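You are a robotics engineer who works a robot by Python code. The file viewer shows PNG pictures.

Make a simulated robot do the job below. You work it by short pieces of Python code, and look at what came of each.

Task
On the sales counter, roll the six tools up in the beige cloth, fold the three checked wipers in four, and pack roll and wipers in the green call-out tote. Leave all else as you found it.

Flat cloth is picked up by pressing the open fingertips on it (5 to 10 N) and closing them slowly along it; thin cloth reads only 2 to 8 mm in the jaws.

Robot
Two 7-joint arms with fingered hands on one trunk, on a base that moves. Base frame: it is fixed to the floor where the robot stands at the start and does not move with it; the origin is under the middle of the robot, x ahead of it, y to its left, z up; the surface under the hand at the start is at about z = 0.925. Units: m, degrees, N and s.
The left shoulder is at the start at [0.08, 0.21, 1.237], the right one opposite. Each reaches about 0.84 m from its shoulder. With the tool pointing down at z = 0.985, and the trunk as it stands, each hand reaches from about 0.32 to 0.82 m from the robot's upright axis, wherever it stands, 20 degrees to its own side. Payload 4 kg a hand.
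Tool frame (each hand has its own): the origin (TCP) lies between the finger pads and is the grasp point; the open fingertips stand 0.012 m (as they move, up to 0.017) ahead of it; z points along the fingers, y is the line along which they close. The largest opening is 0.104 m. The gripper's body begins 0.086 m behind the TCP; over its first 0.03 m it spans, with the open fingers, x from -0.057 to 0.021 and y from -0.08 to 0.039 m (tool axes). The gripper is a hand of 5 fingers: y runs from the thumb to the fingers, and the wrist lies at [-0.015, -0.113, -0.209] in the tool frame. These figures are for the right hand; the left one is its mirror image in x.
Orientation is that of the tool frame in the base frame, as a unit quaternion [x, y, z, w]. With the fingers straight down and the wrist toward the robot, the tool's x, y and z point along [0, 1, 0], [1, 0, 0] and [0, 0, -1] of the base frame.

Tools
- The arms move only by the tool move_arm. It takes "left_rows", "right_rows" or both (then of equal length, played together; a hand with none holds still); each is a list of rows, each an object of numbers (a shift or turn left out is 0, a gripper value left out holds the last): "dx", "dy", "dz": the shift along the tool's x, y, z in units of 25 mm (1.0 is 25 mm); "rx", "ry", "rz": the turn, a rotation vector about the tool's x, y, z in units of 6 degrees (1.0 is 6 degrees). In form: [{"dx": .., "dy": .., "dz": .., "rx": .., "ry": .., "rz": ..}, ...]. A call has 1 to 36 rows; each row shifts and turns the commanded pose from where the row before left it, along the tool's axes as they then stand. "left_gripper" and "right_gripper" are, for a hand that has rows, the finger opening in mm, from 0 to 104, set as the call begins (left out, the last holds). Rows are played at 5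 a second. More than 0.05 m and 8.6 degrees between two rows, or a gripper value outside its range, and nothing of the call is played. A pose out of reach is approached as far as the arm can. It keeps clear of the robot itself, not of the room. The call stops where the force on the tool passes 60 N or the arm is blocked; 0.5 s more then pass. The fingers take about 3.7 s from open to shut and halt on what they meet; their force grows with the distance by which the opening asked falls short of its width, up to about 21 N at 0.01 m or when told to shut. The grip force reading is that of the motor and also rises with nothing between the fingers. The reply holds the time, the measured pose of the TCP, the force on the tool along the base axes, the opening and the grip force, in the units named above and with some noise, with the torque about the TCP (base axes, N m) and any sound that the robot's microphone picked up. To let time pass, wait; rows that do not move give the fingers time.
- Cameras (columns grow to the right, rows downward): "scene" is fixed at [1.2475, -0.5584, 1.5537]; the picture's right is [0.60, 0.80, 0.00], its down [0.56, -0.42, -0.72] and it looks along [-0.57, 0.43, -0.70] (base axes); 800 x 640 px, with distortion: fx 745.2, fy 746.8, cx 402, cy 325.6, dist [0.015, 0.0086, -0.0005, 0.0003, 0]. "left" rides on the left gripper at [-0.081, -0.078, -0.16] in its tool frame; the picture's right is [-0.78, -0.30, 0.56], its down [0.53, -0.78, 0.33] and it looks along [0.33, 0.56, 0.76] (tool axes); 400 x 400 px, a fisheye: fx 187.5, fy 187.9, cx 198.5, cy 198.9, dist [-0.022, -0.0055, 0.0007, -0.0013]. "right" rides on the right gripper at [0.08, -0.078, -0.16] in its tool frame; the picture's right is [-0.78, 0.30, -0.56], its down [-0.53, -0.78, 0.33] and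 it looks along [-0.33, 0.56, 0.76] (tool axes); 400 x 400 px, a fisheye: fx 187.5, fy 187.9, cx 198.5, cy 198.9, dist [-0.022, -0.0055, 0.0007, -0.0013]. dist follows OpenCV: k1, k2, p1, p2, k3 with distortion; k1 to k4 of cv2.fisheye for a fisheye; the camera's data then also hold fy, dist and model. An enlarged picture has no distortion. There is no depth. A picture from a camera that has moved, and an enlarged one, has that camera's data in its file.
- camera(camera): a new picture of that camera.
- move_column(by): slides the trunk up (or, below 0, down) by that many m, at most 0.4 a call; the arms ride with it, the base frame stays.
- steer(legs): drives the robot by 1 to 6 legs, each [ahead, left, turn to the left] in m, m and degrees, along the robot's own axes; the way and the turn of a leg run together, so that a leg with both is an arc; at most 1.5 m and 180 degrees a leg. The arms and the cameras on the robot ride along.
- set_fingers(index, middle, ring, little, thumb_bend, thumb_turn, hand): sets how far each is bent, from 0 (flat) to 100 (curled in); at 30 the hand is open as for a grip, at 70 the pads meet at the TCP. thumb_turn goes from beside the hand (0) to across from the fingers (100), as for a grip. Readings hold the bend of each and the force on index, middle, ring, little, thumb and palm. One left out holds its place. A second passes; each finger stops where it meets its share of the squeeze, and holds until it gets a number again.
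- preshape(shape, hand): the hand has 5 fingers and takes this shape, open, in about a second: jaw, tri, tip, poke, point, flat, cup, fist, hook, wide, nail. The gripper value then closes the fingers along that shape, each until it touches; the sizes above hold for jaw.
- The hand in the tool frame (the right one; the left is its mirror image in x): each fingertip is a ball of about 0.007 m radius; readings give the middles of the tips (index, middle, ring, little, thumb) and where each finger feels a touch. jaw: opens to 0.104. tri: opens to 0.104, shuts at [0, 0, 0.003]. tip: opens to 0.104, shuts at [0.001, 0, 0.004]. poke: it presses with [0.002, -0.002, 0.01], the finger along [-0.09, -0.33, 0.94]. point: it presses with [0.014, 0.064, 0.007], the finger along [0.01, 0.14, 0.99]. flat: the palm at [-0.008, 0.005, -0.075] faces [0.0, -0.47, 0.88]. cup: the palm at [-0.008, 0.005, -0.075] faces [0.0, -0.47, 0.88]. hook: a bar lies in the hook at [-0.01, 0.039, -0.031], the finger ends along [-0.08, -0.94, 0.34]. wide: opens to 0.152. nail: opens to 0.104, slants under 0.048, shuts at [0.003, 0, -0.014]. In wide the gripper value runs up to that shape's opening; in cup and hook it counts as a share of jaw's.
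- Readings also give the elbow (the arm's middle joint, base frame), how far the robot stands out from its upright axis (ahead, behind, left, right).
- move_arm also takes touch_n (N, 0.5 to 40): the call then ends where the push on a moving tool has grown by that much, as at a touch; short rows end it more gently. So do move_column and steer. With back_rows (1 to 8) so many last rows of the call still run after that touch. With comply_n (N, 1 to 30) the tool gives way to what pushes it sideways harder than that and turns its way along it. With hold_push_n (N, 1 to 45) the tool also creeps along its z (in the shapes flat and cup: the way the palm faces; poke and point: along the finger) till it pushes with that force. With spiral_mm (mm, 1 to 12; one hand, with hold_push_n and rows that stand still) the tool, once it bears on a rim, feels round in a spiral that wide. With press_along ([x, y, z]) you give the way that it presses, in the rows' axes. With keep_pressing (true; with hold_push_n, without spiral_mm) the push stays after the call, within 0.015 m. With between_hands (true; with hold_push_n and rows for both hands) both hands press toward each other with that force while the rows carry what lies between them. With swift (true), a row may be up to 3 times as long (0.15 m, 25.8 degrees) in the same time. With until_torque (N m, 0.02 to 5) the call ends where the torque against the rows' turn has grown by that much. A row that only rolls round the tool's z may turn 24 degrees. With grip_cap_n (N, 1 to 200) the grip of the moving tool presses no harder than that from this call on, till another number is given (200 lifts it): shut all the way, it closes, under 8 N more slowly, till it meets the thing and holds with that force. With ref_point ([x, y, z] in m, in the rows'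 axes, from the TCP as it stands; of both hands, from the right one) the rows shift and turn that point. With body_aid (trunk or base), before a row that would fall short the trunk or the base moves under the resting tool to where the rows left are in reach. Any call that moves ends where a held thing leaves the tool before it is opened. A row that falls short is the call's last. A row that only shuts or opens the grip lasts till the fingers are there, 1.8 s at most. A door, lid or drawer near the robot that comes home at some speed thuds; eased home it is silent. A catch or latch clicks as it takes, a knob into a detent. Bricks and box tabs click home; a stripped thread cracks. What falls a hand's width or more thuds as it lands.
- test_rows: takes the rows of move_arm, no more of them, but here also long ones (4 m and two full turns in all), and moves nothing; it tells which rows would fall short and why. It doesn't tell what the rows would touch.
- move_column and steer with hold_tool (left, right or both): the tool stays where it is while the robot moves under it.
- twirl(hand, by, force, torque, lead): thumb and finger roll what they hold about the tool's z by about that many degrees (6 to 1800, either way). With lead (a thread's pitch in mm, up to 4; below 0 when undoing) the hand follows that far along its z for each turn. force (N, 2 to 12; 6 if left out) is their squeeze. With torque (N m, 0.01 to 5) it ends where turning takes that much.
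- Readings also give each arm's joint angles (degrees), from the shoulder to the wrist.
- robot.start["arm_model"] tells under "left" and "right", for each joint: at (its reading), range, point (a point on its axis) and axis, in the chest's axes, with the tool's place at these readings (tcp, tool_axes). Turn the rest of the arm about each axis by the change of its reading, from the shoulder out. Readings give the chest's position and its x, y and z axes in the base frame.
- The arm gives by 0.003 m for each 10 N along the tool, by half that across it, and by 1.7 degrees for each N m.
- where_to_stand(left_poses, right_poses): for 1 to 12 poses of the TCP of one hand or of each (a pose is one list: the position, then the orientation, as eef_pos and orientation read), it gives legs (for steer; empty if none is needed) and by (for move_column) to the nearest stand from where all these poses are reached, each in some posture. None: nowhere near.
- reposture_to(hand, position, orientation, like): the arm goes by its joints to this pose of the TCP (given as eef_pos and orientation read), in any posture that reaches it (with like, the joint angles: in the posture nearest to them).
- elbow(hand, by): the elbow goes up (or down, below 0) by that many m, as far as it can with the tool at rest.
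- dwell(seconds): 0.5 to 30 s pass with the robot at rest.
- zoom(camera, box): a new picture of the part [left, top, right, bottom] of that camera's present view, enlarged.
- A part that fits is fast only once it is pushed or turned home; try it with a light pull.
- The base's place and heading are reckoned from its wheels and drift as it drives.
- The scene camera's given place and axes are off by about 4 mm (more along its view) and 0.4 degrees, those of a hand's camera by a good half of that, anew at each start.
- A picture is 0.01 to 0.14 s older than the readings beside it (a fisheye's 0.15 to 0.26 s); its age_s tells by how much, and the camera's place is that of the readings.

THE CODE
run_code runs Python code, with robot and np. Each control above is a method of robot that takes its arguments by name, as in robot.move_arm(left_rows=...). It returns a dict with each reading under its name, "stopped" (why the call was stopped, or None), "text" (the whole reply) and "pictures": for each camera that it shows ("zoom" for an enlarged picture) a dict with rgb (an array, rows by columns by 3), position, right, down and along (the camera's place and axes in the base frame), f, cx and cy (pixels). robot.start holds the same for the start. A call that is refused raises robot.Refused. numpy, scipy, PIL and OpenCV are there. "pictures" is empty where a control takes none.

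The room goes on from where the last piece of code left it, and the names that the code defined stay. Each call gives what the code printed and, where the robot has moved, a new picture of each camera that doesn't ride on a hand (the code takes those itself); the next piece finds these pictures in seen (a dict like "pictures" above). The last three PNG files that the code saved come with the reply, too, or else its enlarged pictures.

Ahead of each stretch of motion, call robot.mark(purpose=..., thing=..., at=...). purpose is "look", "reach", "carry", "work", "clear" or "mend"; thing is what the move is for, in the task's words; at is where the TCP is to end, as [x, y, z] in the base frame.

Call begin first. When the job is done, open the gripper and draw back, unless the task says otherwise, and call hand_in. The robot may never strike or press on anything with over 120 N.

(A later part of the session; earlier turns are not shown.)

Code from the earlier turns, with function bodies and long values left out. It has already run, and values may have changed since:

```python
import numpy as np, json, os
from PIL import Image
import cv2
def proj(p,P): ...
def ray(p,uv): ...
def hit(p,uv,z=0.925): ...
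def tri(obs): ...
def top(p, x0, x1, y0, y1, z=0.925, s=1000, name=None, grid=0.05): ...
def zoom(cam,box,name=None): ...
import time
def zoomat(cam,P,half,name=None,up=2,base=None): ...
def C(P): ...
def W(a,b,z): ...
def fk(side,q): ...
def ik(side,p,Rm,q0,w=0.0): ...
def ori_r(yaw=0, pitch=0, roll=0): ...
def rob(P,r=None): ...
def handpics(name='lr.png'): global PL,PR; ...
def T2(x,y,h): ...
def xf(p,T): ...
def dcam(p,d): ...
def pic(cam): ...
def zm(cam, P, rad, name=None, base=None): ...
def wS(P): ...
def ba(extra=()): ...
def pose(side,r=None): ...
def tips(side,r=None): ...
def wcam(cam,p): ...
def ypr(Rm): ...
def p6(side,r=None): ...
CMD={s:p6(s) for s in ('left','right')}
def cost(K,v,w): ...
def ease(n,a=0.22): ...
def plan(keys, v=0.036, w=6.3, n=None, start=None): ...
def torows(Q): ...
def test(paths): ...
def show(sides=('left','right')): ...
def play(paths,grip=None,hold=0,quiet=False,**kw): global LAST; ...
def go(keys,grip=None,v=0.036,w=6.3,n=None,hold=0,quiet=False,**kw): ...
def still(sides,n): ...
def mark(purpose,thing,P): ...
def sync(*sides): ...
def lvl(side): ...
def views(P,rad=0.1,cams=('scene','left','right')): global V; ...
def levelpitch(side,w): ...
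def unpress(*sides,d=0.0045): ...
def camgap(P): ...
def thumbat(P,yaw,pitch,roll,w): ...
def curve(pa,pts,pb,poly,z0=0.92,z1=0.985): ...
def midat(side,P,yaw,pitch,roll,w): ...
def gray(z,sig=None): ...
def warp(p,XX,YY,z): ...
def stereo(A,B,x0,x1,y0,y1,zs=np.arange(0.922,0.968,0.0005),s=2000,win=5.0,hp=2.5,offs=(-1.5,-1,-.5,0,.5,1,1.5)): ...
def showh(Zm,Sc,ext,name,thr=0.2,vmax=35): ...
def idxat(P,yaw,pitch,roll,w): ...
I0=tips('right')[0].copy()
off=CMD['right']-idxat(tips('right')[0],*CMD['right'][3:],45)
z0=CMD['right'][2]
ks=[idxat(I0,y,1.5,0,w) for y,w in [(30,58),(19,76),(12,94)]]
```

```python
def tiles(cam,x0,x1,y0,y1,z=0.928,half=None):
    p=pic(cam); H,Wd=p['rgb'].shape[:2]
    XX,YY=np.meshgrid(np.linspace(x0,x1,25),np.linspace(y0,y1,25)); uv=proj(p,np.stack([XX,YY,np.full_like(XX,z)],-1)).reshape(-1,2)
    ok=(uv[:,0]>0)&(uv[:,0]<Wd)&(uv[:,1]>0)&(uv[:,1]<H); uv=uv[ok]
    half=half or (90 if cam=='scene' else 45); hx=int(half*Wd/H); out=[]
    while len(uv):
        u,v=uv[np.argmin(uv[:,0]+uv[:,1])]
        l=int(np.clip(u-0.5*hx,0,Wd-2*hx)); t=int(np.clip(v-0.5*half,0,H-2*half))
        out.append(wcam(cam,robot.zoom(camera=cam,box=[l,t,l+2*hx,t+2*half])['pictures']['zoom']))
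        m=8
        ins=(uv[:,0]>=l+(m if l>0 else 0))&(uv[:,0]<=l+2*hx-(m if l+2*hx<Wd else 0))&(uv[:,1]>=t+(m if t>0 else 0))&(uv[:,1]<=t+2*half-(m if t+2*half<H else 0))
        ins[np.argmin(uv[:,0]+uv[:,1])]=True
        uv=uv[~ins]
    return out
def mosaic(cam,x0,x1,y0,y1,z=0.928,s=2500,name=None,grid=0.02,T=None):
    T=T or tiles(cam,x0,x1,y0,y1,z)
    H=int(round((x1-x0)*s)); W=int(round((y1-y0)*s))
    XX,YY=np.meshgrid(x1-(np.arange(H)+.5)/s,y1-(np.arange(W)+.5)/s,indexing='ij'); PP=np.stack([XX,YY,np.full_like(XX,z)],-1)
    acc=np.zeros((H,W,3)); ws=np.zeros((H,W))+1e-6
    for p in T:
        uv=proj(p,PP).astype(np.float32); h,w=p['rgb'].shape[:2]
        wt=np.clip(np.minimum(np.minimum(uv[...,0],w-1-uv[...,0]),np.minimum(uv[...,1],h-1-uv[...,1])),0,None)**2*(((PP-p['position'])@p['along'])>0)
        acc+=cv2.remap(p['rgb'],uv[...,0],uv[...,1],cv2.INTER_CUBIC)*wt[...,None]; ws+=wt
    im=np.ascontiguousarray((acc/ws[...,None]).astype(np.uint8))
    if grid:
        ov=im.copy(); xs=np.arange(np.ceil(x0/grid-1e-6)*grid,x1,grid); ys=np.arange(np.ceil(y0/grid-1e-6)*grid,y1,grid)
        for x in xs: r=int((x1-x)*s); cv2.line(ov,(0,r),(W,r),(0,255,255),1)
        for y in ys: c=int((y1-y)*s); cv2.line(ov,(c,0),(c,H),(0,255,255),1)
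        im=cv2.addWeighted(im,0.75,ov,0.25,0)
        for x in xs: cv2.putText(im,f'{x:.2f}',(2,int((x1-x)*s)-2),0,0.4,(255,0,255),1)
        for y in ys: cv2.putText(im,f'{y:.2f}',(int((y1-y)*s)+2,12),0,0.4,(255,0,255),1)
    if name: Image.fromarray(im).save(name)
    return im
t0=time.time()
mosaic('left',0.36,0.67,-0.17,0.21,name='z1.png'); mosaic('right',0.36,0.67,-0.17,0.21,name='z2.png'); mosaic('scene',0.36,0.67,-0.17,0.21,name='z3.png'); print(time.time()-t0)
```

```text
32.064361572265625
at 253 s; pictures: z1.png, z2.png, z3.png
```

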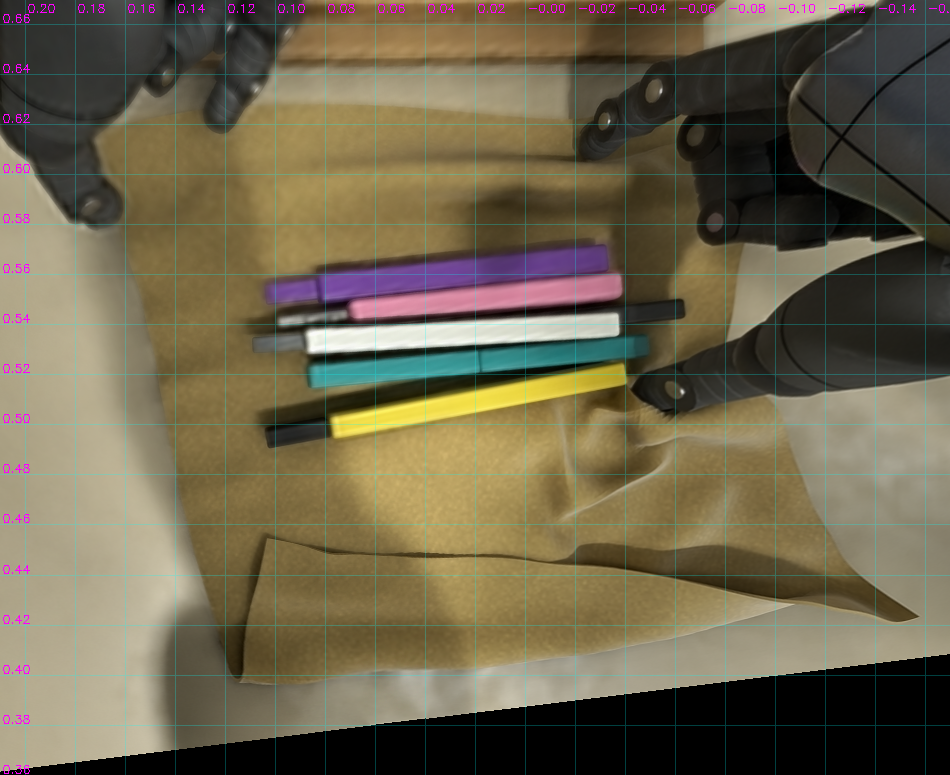

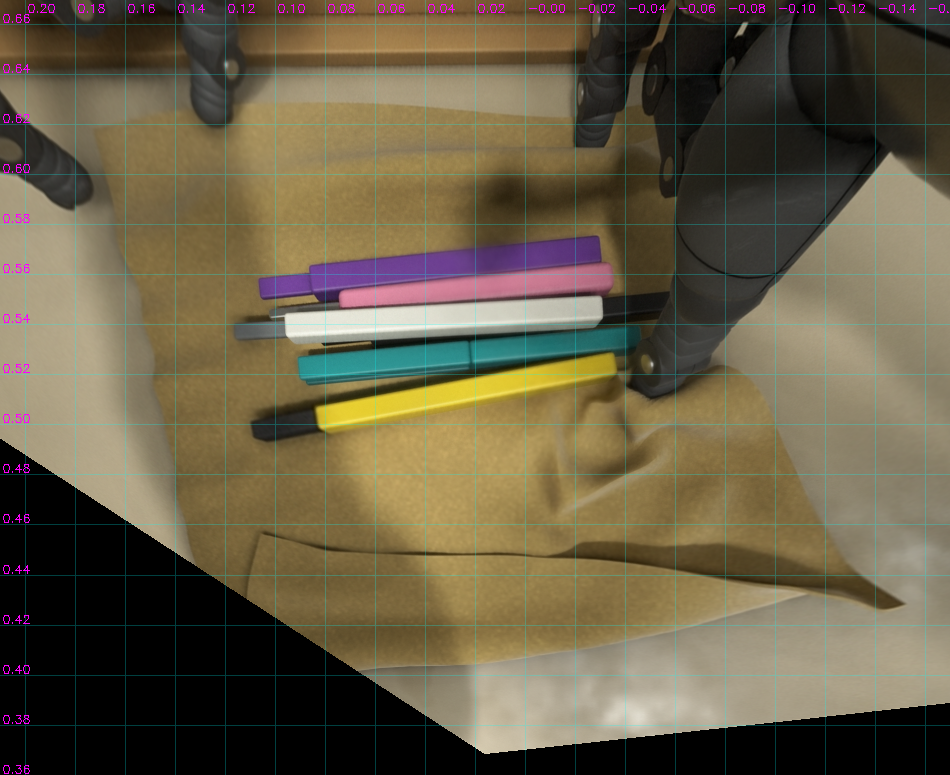

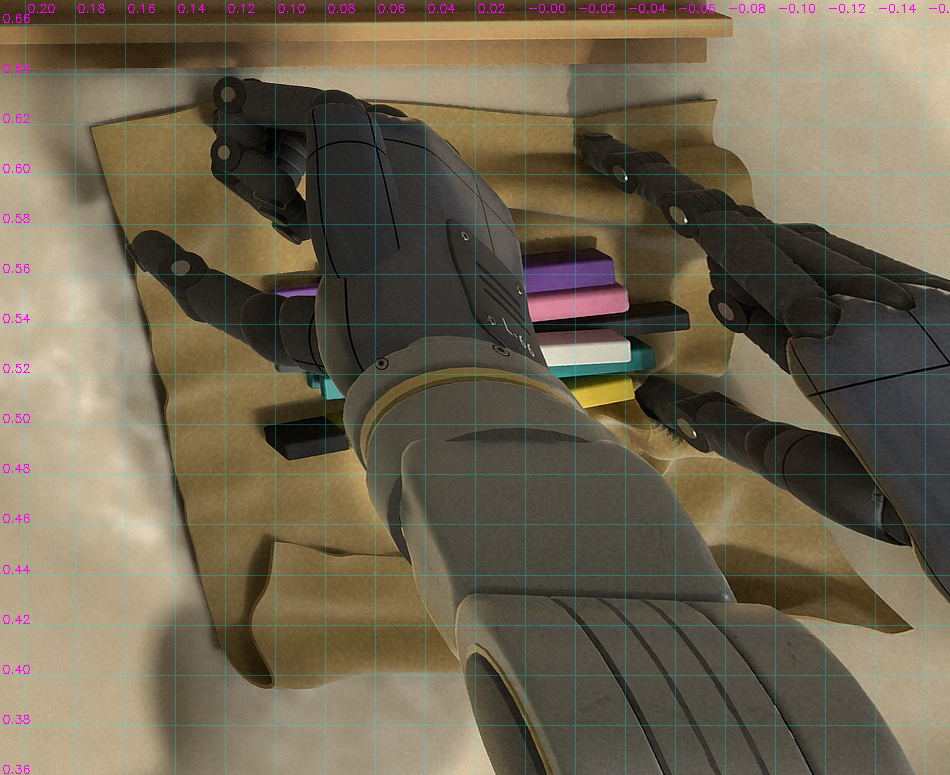

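```python
unpress('right',d=0.0015)
k0=CMD['right']+[0,0,0.025,0,0,0]
k1=thumbat([0.545,-0.079,0.958],75,16,0,46); k2=thumbat([0.545,-0.075,0.936],75,16,0,46); k3=thumbat([0.544,-0.047,0.936],75,16,0,46)
mark('mend','the black tool (push it in line)',k3)
P=plan({'right':[k0,k1,k2]}); print(len(P['right']))
play(P,grip={'right':46})
print(tips('right')[[0,4]])
B=zm('left',[0.545,-0.055,0.93],0.045,'z1.png'); B2=zm('right',[0.545,-0.055,0.93],0.04,'z2.png')
```

```text
17
resync right wanted [ 0.5523 -0.0479  0.947  75.     16.      0.    ]
STOPPED stopped in row 4 (right hand): the held thing left the tool; the commanded pose is now the measured one
right [ 0.5661 -0.0346  0.9615 14.0736  1.7217 -0.3284] err mm [0. 0. 0.] F [-0.8, -0.7, -0.8] open 0.0462 grip 0.0 ff [0.1, 0.0, 0.0, 0.1, 0.1, 0.0] elbow [ 0.31  -0.329  1.084] q [22.6, 60.4, -72.6, 88.9, 32.3, -75.9, 43.2]
  | right joints allow a turn about the tool's z of: [130.0, -130.0]
  | stopped in row 4 (right hand): the held thing left the tool; the commanded pose is now the measured one
[[ 0.5955 -0.0278  0.9586]
 [ 0.5362 -0.0414  0.9579]]
at 255 s; pictures: scene, z1.png, z2.png
```

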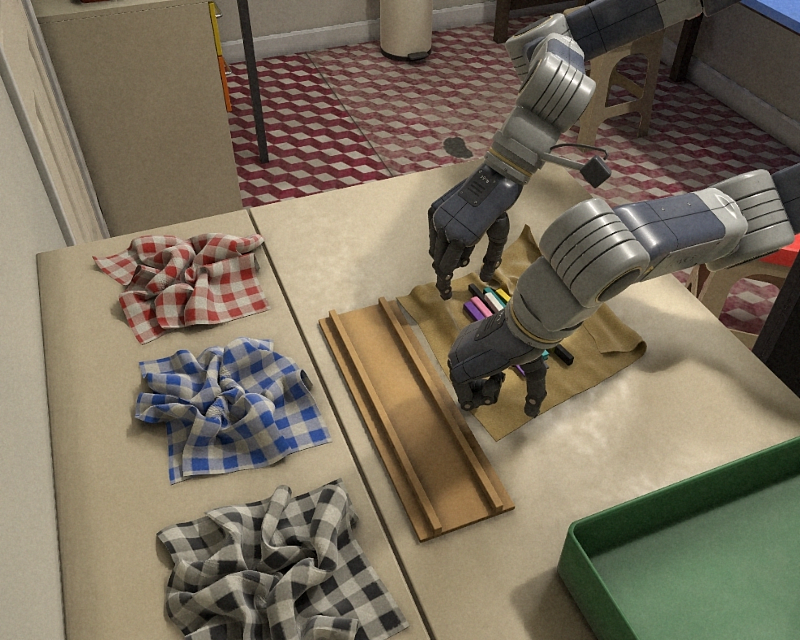

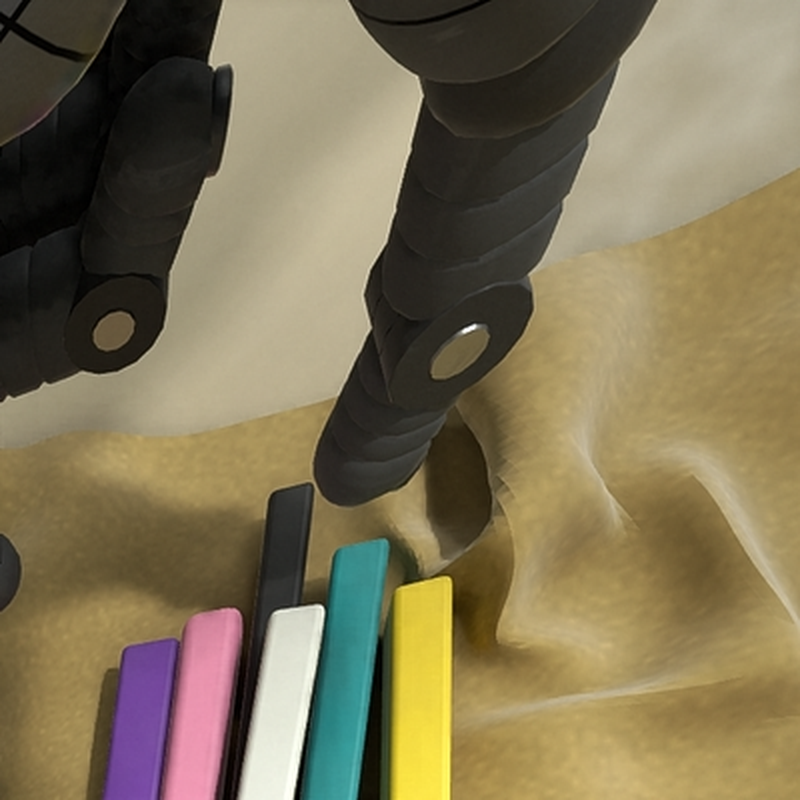

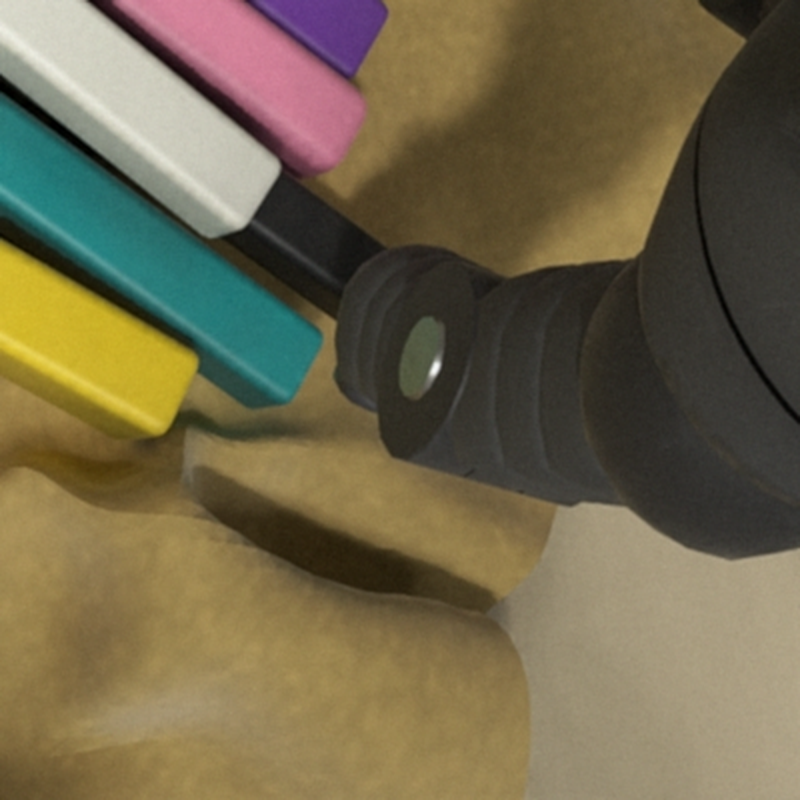

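```python
e=(hit(B,(268,492),0.9365)+hit(B,(313,485),0.9365))/2; print(e, hit(B,(360,542),0.9365),hit(B,(215,610),0.937))
k1=thumbat([e[0]+0.001,e[1]-0.018,0.958],75,16,0,46); k2=thumbat([e[0]+0.001,e[1]-0.014,0.9358],75,16,0,46); k3=thumbat([e[0]-0.001,e[1]+0.014,0.9358],75,16,0,46)
mark('mend','the black tool (push it in line)',k3)
go({'right':[k1,k2,k3]},v=0.02)
print(tips('right')[[0,4]])
mosaic('left',0.46,0.67,-0.13,0.21,name='z1.png',s=3000);
```

```text
[ 0.5465 -0.0558  0.9365] [ 0.5324 -0.0429  0.9365] [ 0.5546 -0.032   0.937 ]
right [ 0.5525 -0.0157  0.9473 74.9137 16.0029 -0.0599] err mm [-0.3 -1.   0.5] F [-1.1, -0.3, 0.5] open 0.0462 grip 0.0 ff [0.0, 0.0, 0.0, 0.0, 0.0, 0.1] elbow [ 0.282 -0.355  1.066] q [30.9, 56.7, -68.6, 73.4, 89.7, -59.3, -50.1]
  | right joints allow a turn about the tool's z of: [220.0, -110.0]
[[ 0.5608  0.0131  0.9519]
 [ 0.5443 -0.0433  0.9362]]
at 259 s; pictures: scene, z1.png
```

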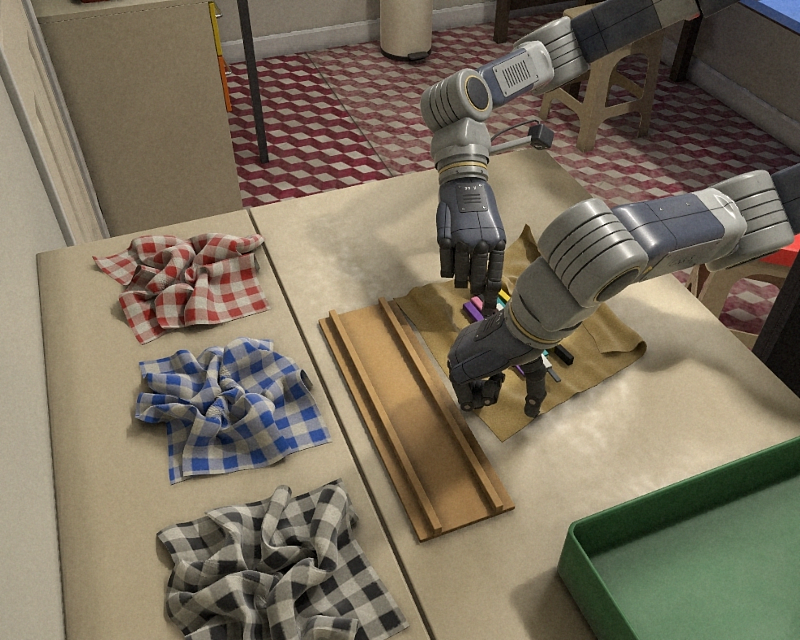

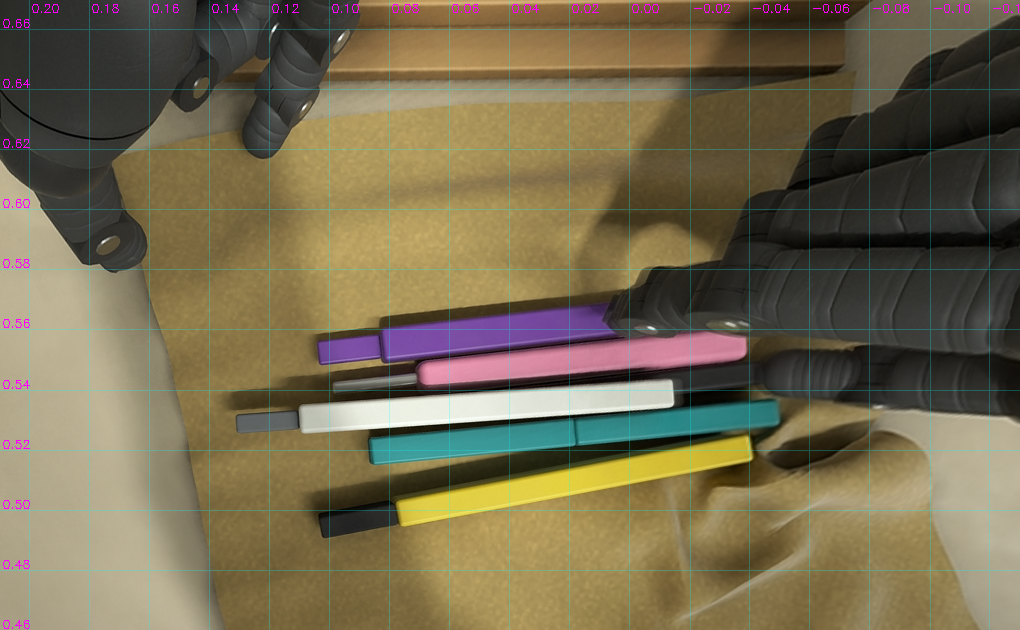

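```python
unpress('left',d=0.0035)
def pinchpose(A,B,z=0.9375,pitch=0.8):
    A=np.array(A); B=np.array(B); d=A-B
    return np.r_[(A+B)/2,z,np.degrees(np.arctan2(d[1],d[0])),pitch,0]
pl=pinchpose([0.6235,0.106],[0.597,0.160]); pr=pinchpose([0.6305,-0.015],[0.613,-0.072]); print(pl,pr)
k0=CMD['left']+[0,0,0.022,0,4,0]
k1=thumbat([0.529,0.152,0.96],-68,16,0,46); k2=thumbat([0.529,0.146,0.9378],-68,16,0,46); k3=thumbat([0.5305,0.122,0.9378],-68,16,0,46)
r0=CMD['right']+[0,-0.008,0.02,0,-3,0]
P=plan({'left':[k0,k1,k2,k3],'right':[r0,pr+[0,-0.005,0.03,0,0,0]]},v=0.025); print(len(P['left']),camgap(P).min(), np.min([np.linalg.norm(a[:3]-b[:3]) for a,b in zip(P['left'],P['right'])]))
mark('mend','the white tool (push it in line)',k3)
play(P)
mark('reach','the beige cloth (its far flap)',pl)
go({'left':[k3+[0,0.008,0.02,0,-3,0],pl+[0,0,0.025,0,0,0]]})
mosaic('left',0.46,0.67,-0.13,0.21,name='z1.png',s=3000);mosaic('right',0.46,0.67,-0.13,0.21,name='z2.png',s=3000);
```

```text
[  0.6102   0.133    0.9375 -63.8609   0.8      0.    ] [ 0.6218 -0.0435  0.9375 72.9326  0.8     0.    ]
12 0.235 0.16487152401790886
left [  0.5408   0.0968   0.9514 -68.1029  15.8674  -0.0474] err mm [-0.2  0.9  2.6] F [-0.2, -0.1, 0.3] open 0.0462 grip 0.0 ff [0.0, 0.1, 0.1, 0.0, 0.0, 0.0] elbow [0.261 0.085 1.031] q [-29.6, 48.3, 61.3, 81.8, 12.8, -108.8, -85.2]
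right [ 0.6216 -0.0494  0.9683 72.8987  0.8134 -0.1871] err mm [-0.1 -0.9  0.8] F [0.7, 1.8, -0.4] open 0.0462 grip 0.0 ff [0.1, 0.0, 0.0, 0.0, 0.0, 0.0] elbow [ 0.343 -0.32   1.139] q [18.4, 72.5, -67.4, 51.4, 89.6, -69.0, -48.9]
  | left joints allow a turn about the tool's z of: [130.0, -250.0]
  | right joints allow a turn about the tool's z of: [160.0, -30.0]
left [  0.6103   0.1338   0.9654 -63.7753   0.7025  -0.3127] err mm [0.1 0.8 2.9] F [-0.5, 0.9, 1.0] open 0.0462 grip 0.1 ff [0.1, 0.1, 0.0, 0.0, 0.0, 0.0] elbow [0.317 0.113 1.078] q [-18.3, 60.5, 48.5, 61.8, -3.9, -102.0, -79.0]
  | left joints allow a turn about the tool's z of: [50.0, -180.0]
at 263 s; pictures: scene, z1.png, z2.png
```

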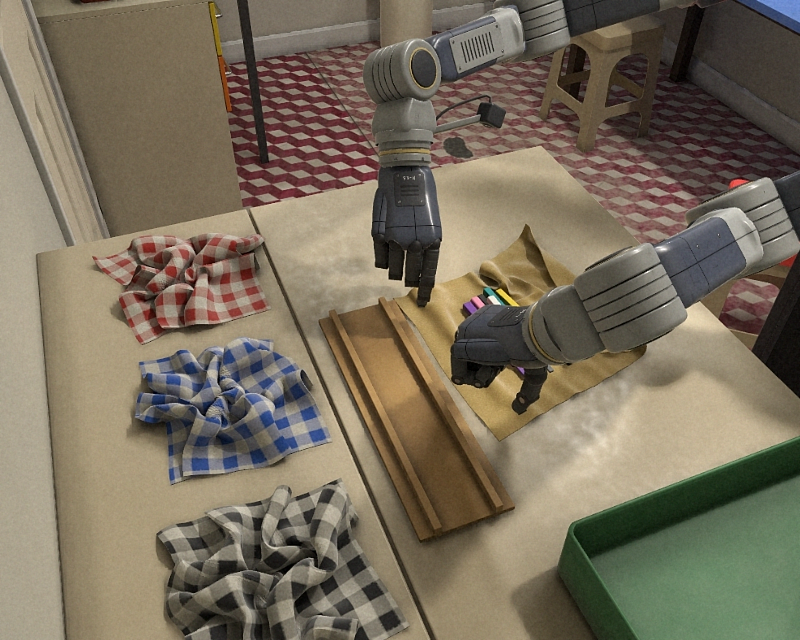

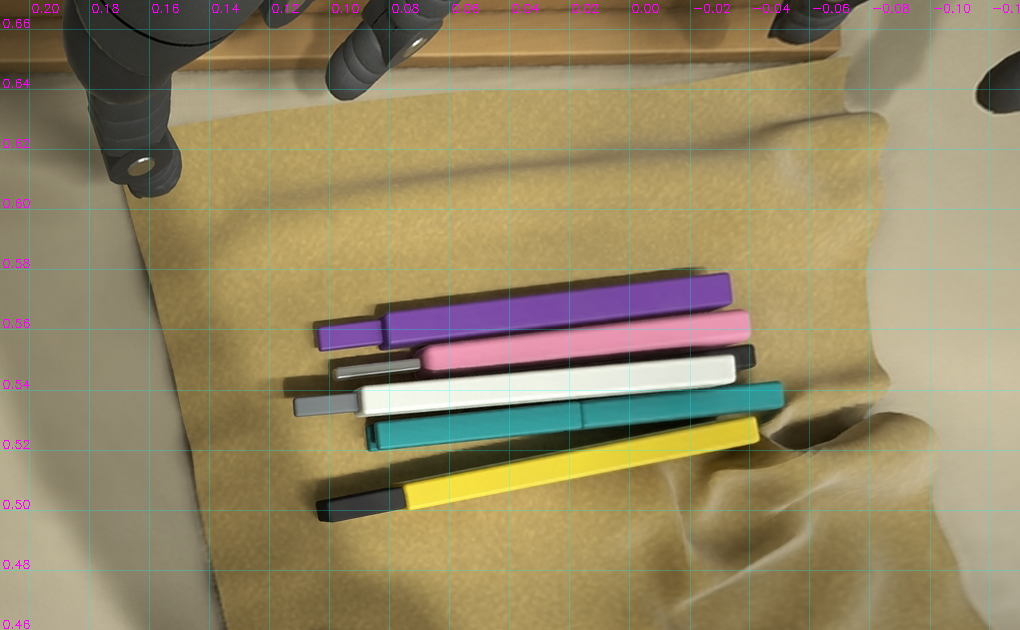

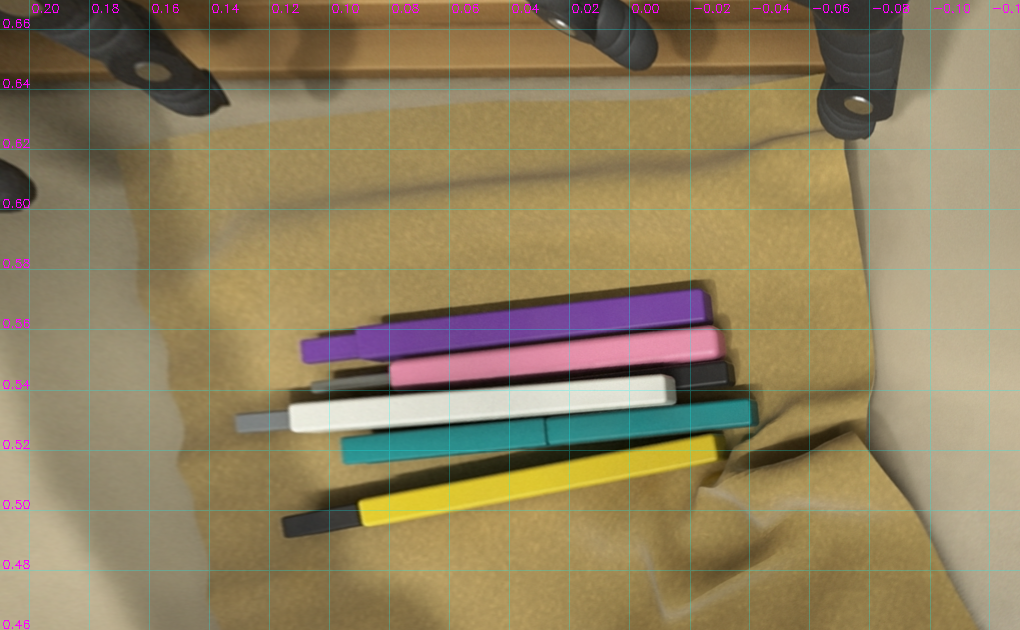

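```python
sync('left','right')
pl=pinchpose([0.625,0.105],[0.5975,0.159],z=0.9385); pr=pinchpose([0.6305,-0.010],[0.611,-0.067],z=0.9385); print(pl,pr)
go({'left':[pl],'right':[pr]},n=4,quiet=True); print(lvl('left'),tips('left')[[0,4]],tips('right')[[0,4]])
mark('work','the beige cloth (pinch its flap)',pl)
play(still(['left','right'],4),hold_push_n=8)
print(tips('left')[[0,4]],tips('right')[[0,4]])
a=zm('left',pl[:3]-[0,0,0.008],0.045,'z1.png'); b=zm('right',pr[:3]-[0,0,0.008],0.045,'z2.png')
```

```text
[  0.6113   0.132    0.9385 -63.0121   0.8      0.    ] [ 0.6207 -0.0385  0.9385 71.1139  0.8     0.    ]
0.02537075419142487 [[0.6247 0.105  0.9351]
 [0.5976 0.1603 0.9349]] [[ 0.6305 -0.0115  0.9355]
 [ 0.6099 -0.0687  0.9358]]
left [  0.6107   0.1317   0.9382 -63.2964   0.8552   0.4018] err mm [-0.6 -0.3 -0.3] F [0.6, -1.5, 8.4] open 0.0466 grip 0.0 ff [0.1, 0.1, 0.1, 0.0, 0.0, 0.0] elbow [0.309 0.114 1.066] q [-18.7, 57.6, 49.0, 60.6, -2.6, -97.8, -80.0]
right [ 0.6199 -0.039   0.9371 71.3065  0.5594 -0.1688] err mm [-0.9 -0.5 -1.4] F [0.1, 0.8, 8.7] open 0.0464 grip 0.0 ff [0.1, 0.0, 0.1, 0.0, 0.1, 0.0] elbow [ 0.341 -0.313  1.127] q [17.2, 69.8, -69.6, 50.3, 88.5, -64.6, -48.3]
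  | left joints allow a turn about the tool's z of: [50.0, -180.0]
  | right joints allow a turn about the tool's z of: [160.0, -30.0]
[[0.6243 0.1049 0.9345]
 [0.597  0.1602 0.9344]] [[ 0.63   -0.0106  0.9336]
 [ 0.6094 -0.0678  0.9341]]
at 266 s; pictures: scene, z1.png, z2.png
```

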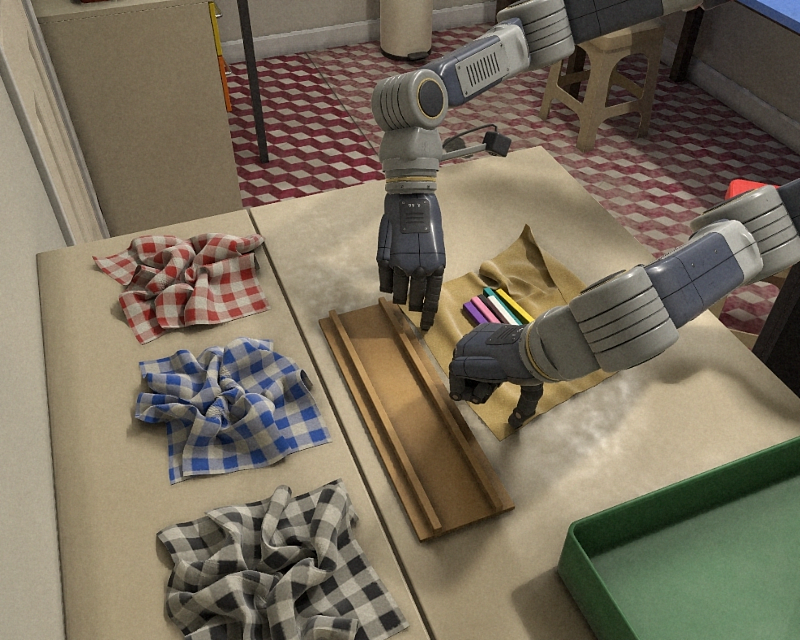

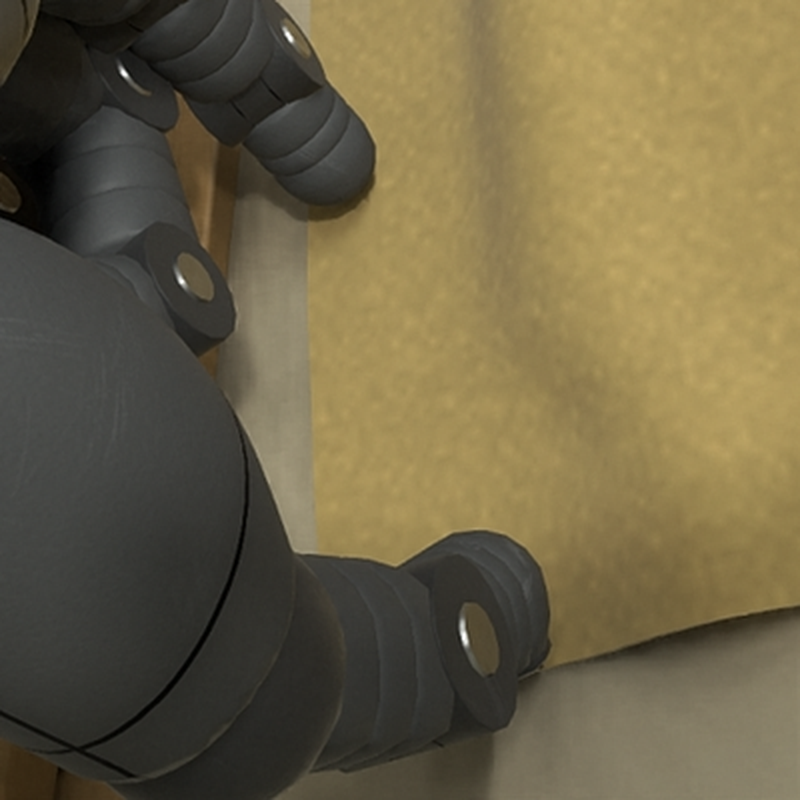

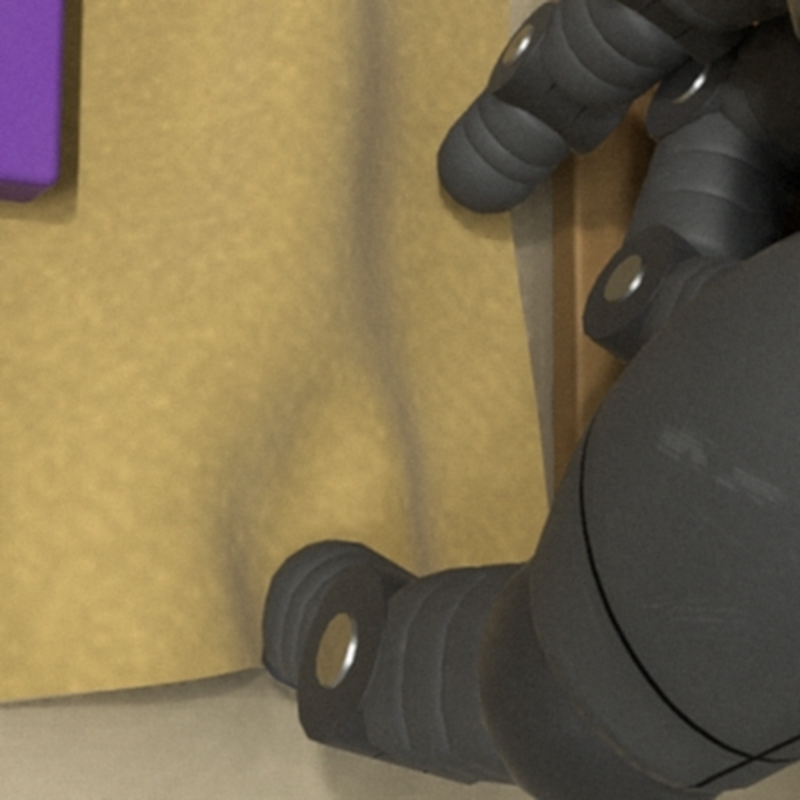

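```python
sync('left','right')
kl=CMD['left']+[0.002,-0.0225,0,0,0,0]; kr=CMD['right']+[-0.002,0.0235,0,0,0,0]
P={'left':np.linspace(CMD['left'],kl,9),'right':np.linspace(CMD['right'],kr,9)}
play(P,grip={'left':0,'right':0},hold=4,hold_push_n=8,grip_cap_n=10)
print(tips('left')[[0,4]],tips('right')[[0,4]])
a=zm('left',[0.61,0.10,0.935],0.055,'z1.png'); b=zm('right',[0.615,-0.01,0.935],0.055,'z2.png')
```

```text
left [  0.6137   0.1101   0.9385 -63.2964   0.8552   0.4018] err mm [1.  0.8 0.3] F [0.5, -0.5, 7.4] open 0.0 grip 9.9 ff [0.1, 0.0, 0.0, 0.0, 0.1, 0.0] elbow [0.305 0.106 1.066] q [-20.8, 57.7, 48.5, 60.1, -2.5, -96.0, -77.9]
right [ 0.6177 -0.0161  0.9378 71.3069  0.8156 -0.1757] err mm [-0.1 -0.7  0.7] F [-2.6, 2.4, 7.2] open 0.0 grip 10.1 ff [0.0, 0.0, 0.0, 0.0, 1.3, 0.1] elbow [ 0.345 -0.301  1.127] q [14.5, 69.8, -69.4, 50.0, 87.5, -63.5, -46.1]
  | right_touch: [-, -, -, -, [0.0014, -0.0129, 0.0132]]
  | left joints allow a turn about the tool's z of: [50.0, -170.0]
  | right joints allow a turn about the tool's z of: [150.0, -30.0]
[[0.6132 0.1051 0.9348]
 [0.6094 0.1187 0.9347]] [[ 0.6172 -0.0116  0.9338]
 [ 0.6172 -0.0241  0.9336]]
at 269 s; pictures: scene, z1.png, z2.png
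```

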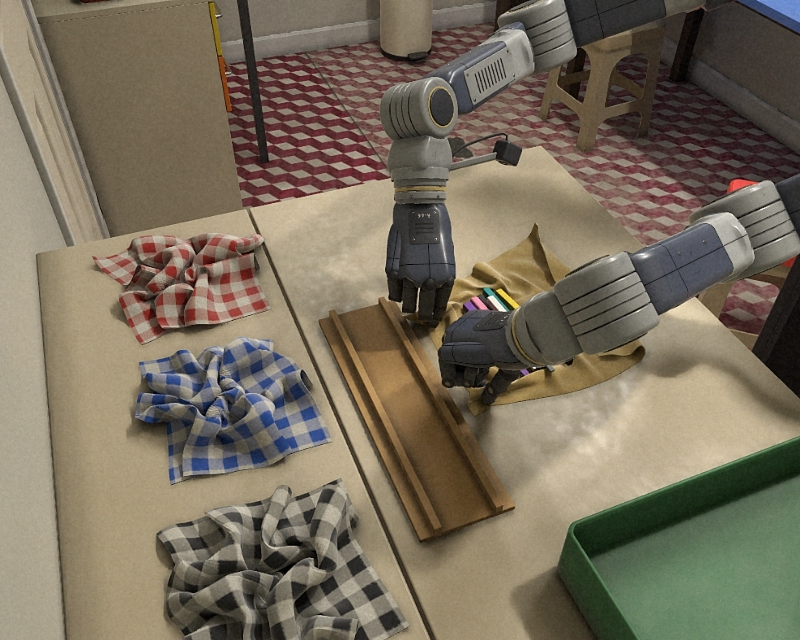

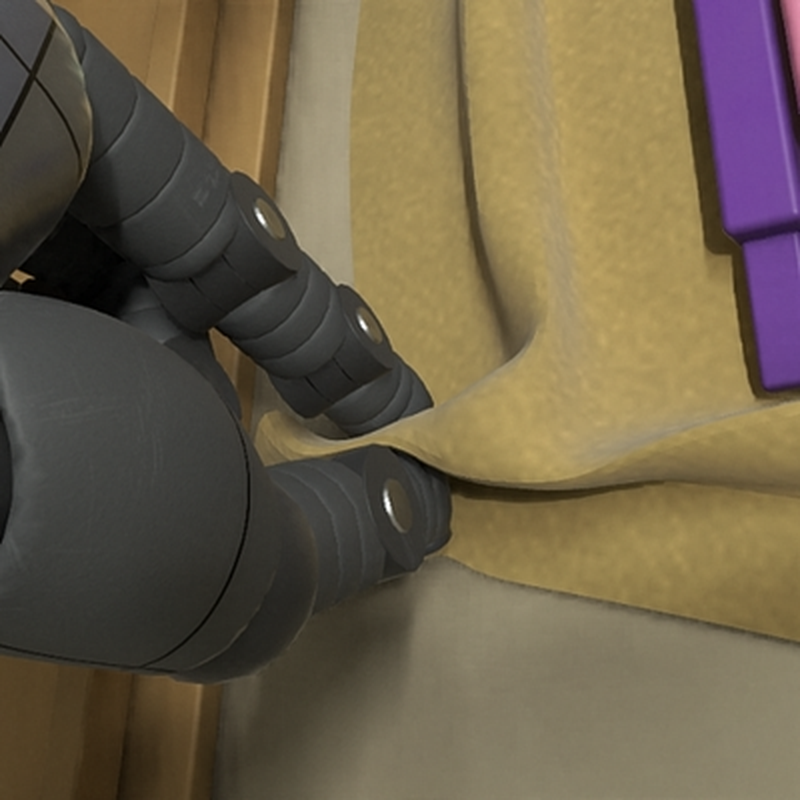

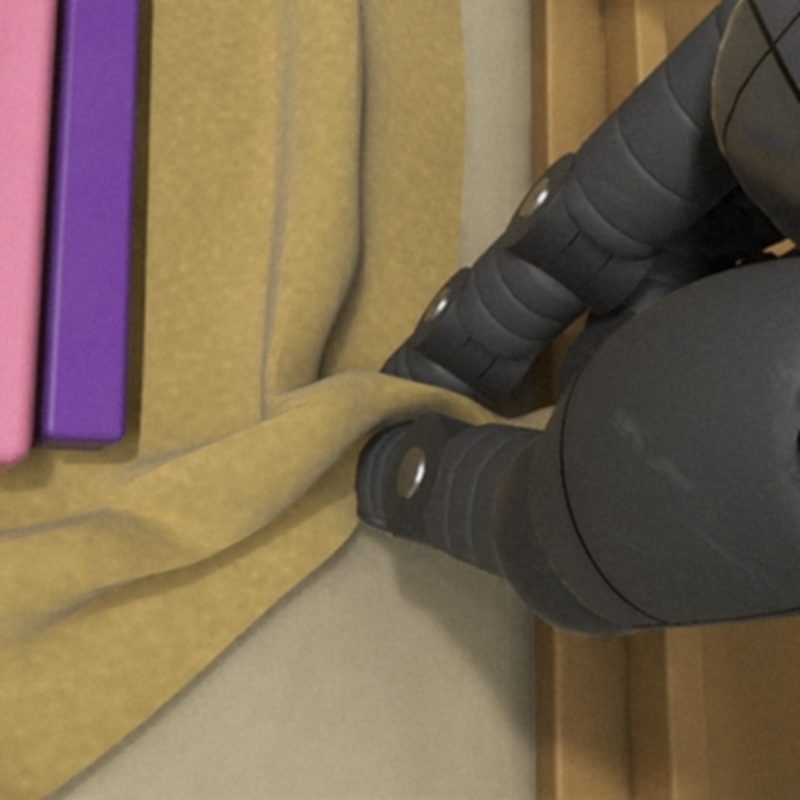

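```python
unpress('left','right',d=0.0025)
KL=[[0.598,0.109,0.975,-64,1,8],[0.552,0.106,0.994,-65,1,20],[0.515,0.103,0.982,-66,1,28]]
KR=[[0.606,-0.017,0.975,73,1,-8],[0.563,-0.020,0.994,76,1,-20],[0.527,-0.023,0.982,78,1,-28]]
P=plan({'left':KL,'right':KR},v=0.016); print(len(P['left']))
r=robot.test_rows(**{s+'_rows':torows(Q) for s,Q in P.items()}); print(r['text'].split('\n')[0])
mark('work','the beige cloth (lay its flap over the tools)',KL[-1])
if r['text'].startswith('every row'):
    play(P)
    views([0.53,0.045,0.94],0.10,['scene']); a=zm('left',[0.53,0.06,0.94],0.08,'z2.png'); b=zm('right',[0.54,0.02,0.94],0.08,'z3.png')
```

```text
11
every row is in reach
left [  0.5147   0.1023   0.9802 -65.8295   1.1691  27.9009] err mm [-0.3 -0.7 -1.8] F [0.2, 1.0, 1.0] open 0.0 grip 10.5 ff [0.0, 0.0, 0.0, 0.0, 0.0, 0.0] elbow [0.173 0.092 0.976] q [-45.3, 32.0, 49.4, 109.2, 5.3, -94.3, -80.5]
right [  0.5278  -0.0223   0.9809  77.7187   1.004  -27.5448] err mm [ 0.8  0.7 -1.1] F [-1.7, -2.4, 1.0] open 0.0 grip 9.7 ff [0.0, 0.0, 0.1, 0.0, 0.0, 0.1] elbow [ 0.292 -0.384  1.111] q [34.8, 65.7, -83.0, 99.6, 54.2, -55.9, -23.1]
  | left joints allow a turn about the tool's z of: [40.0, -140.0]
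  | right joints allow a turn about the tool's z of: [140.0, -160.0]
at 271 s; pictures: scene, z1.png, z2.png, z3.png
```

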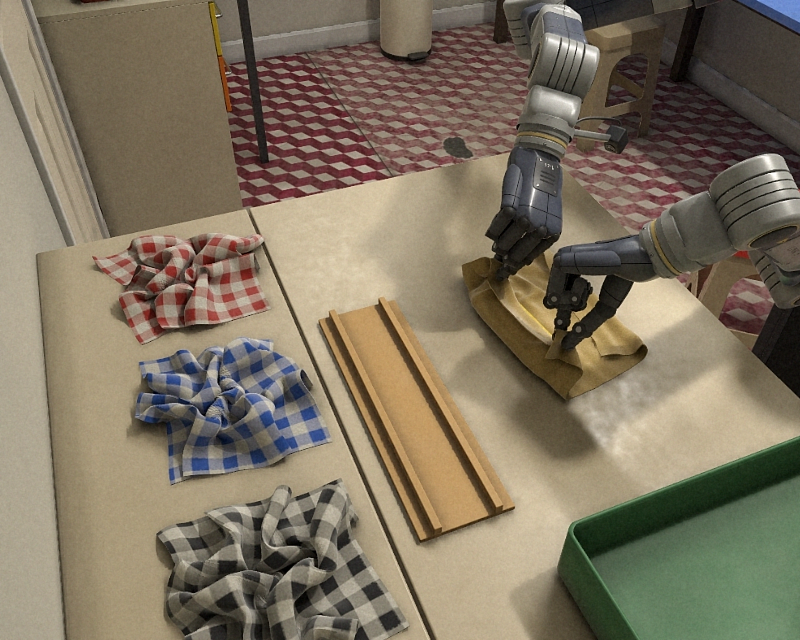

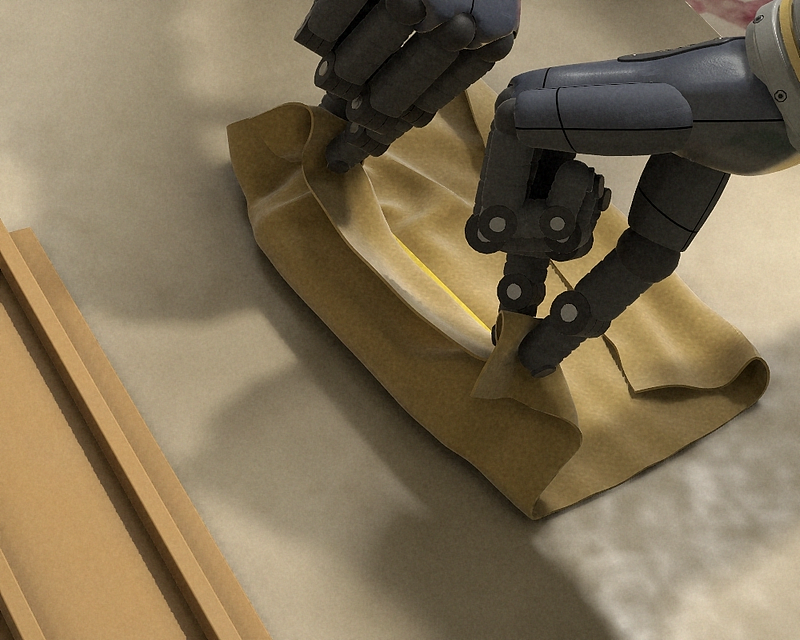

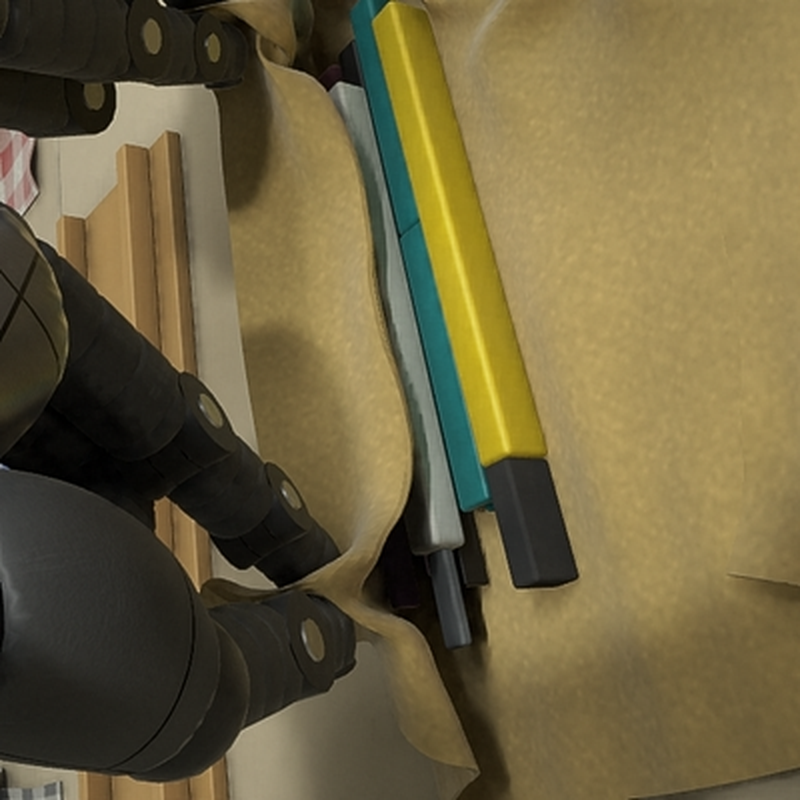

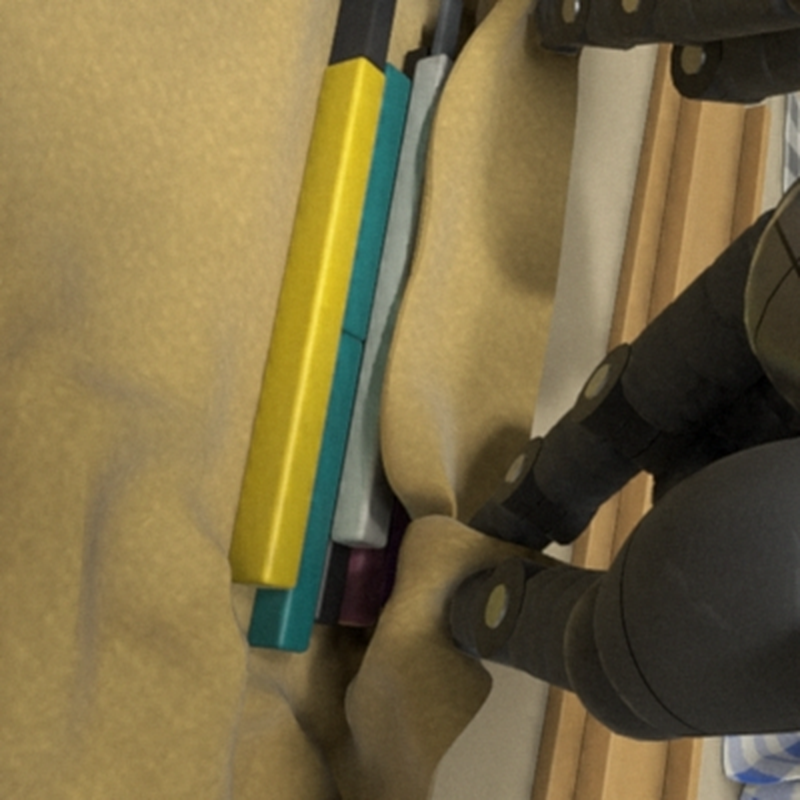

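```python
S=V['scene']
print('yellow/black junction near-top',tri([(a,(520,457)),(b,(358,58))]))
print('yellow R end',tri([(a,(388,4)),(b,(272,585))]))
print('white L',tri([(a,(432,545)),(b,(440,57))]))
for uv in [(535,517),(440,440),(330,330),(255,245),(227,127)]: print(uv,hit(S,uv,0.932))
print(tips('left')[[0,4]],tips('right')[[0,4]])
Zm,Sc,ext=stereo(a,b,0.47,0.58,-0.03,0.11,zs=np.arange(0.922,0.99,0.0007),offs=(-3,-2,-1,0,1,2,3))
showh(Zm,Sc,ext,'z1.png',vmax=60)
```

```text
yellow/black junction near-top (array([0.4946, 0.0805, 0.9355]), [0.0008190236642178226, 0.0008190236642180408])
yellow R end (array([ 0.5129, -0.0322,  0.938 ]), [0.0004499859449264569, 0.00044998594492676305])
white L (array([0.5133, 0.0948, 0.9429]), [0.0005207768647296864, 0.0005207768647297112])
(535, 517) [0.5282 0.1502 0.932 ]
(440, 440) [0.5426 0.1031 0.932 ]
(330, 330) [0.5551 0.0336 0.932 ]
(255, 245) [ 0.5618 -0.0237  0.932 ]
(227, 127) [ 0.5402 -0.0993  0.932 ]
[[0.5159 0.0981 0.9758]
 [0.5124 0.1118 0.9767]] [[ 0.528  -0.0181  0.9763]
 [ 0.5281 -0.0319  0.9767]]
offset 0 score 0.3915827
at 271 s; pictures: z1.png
```

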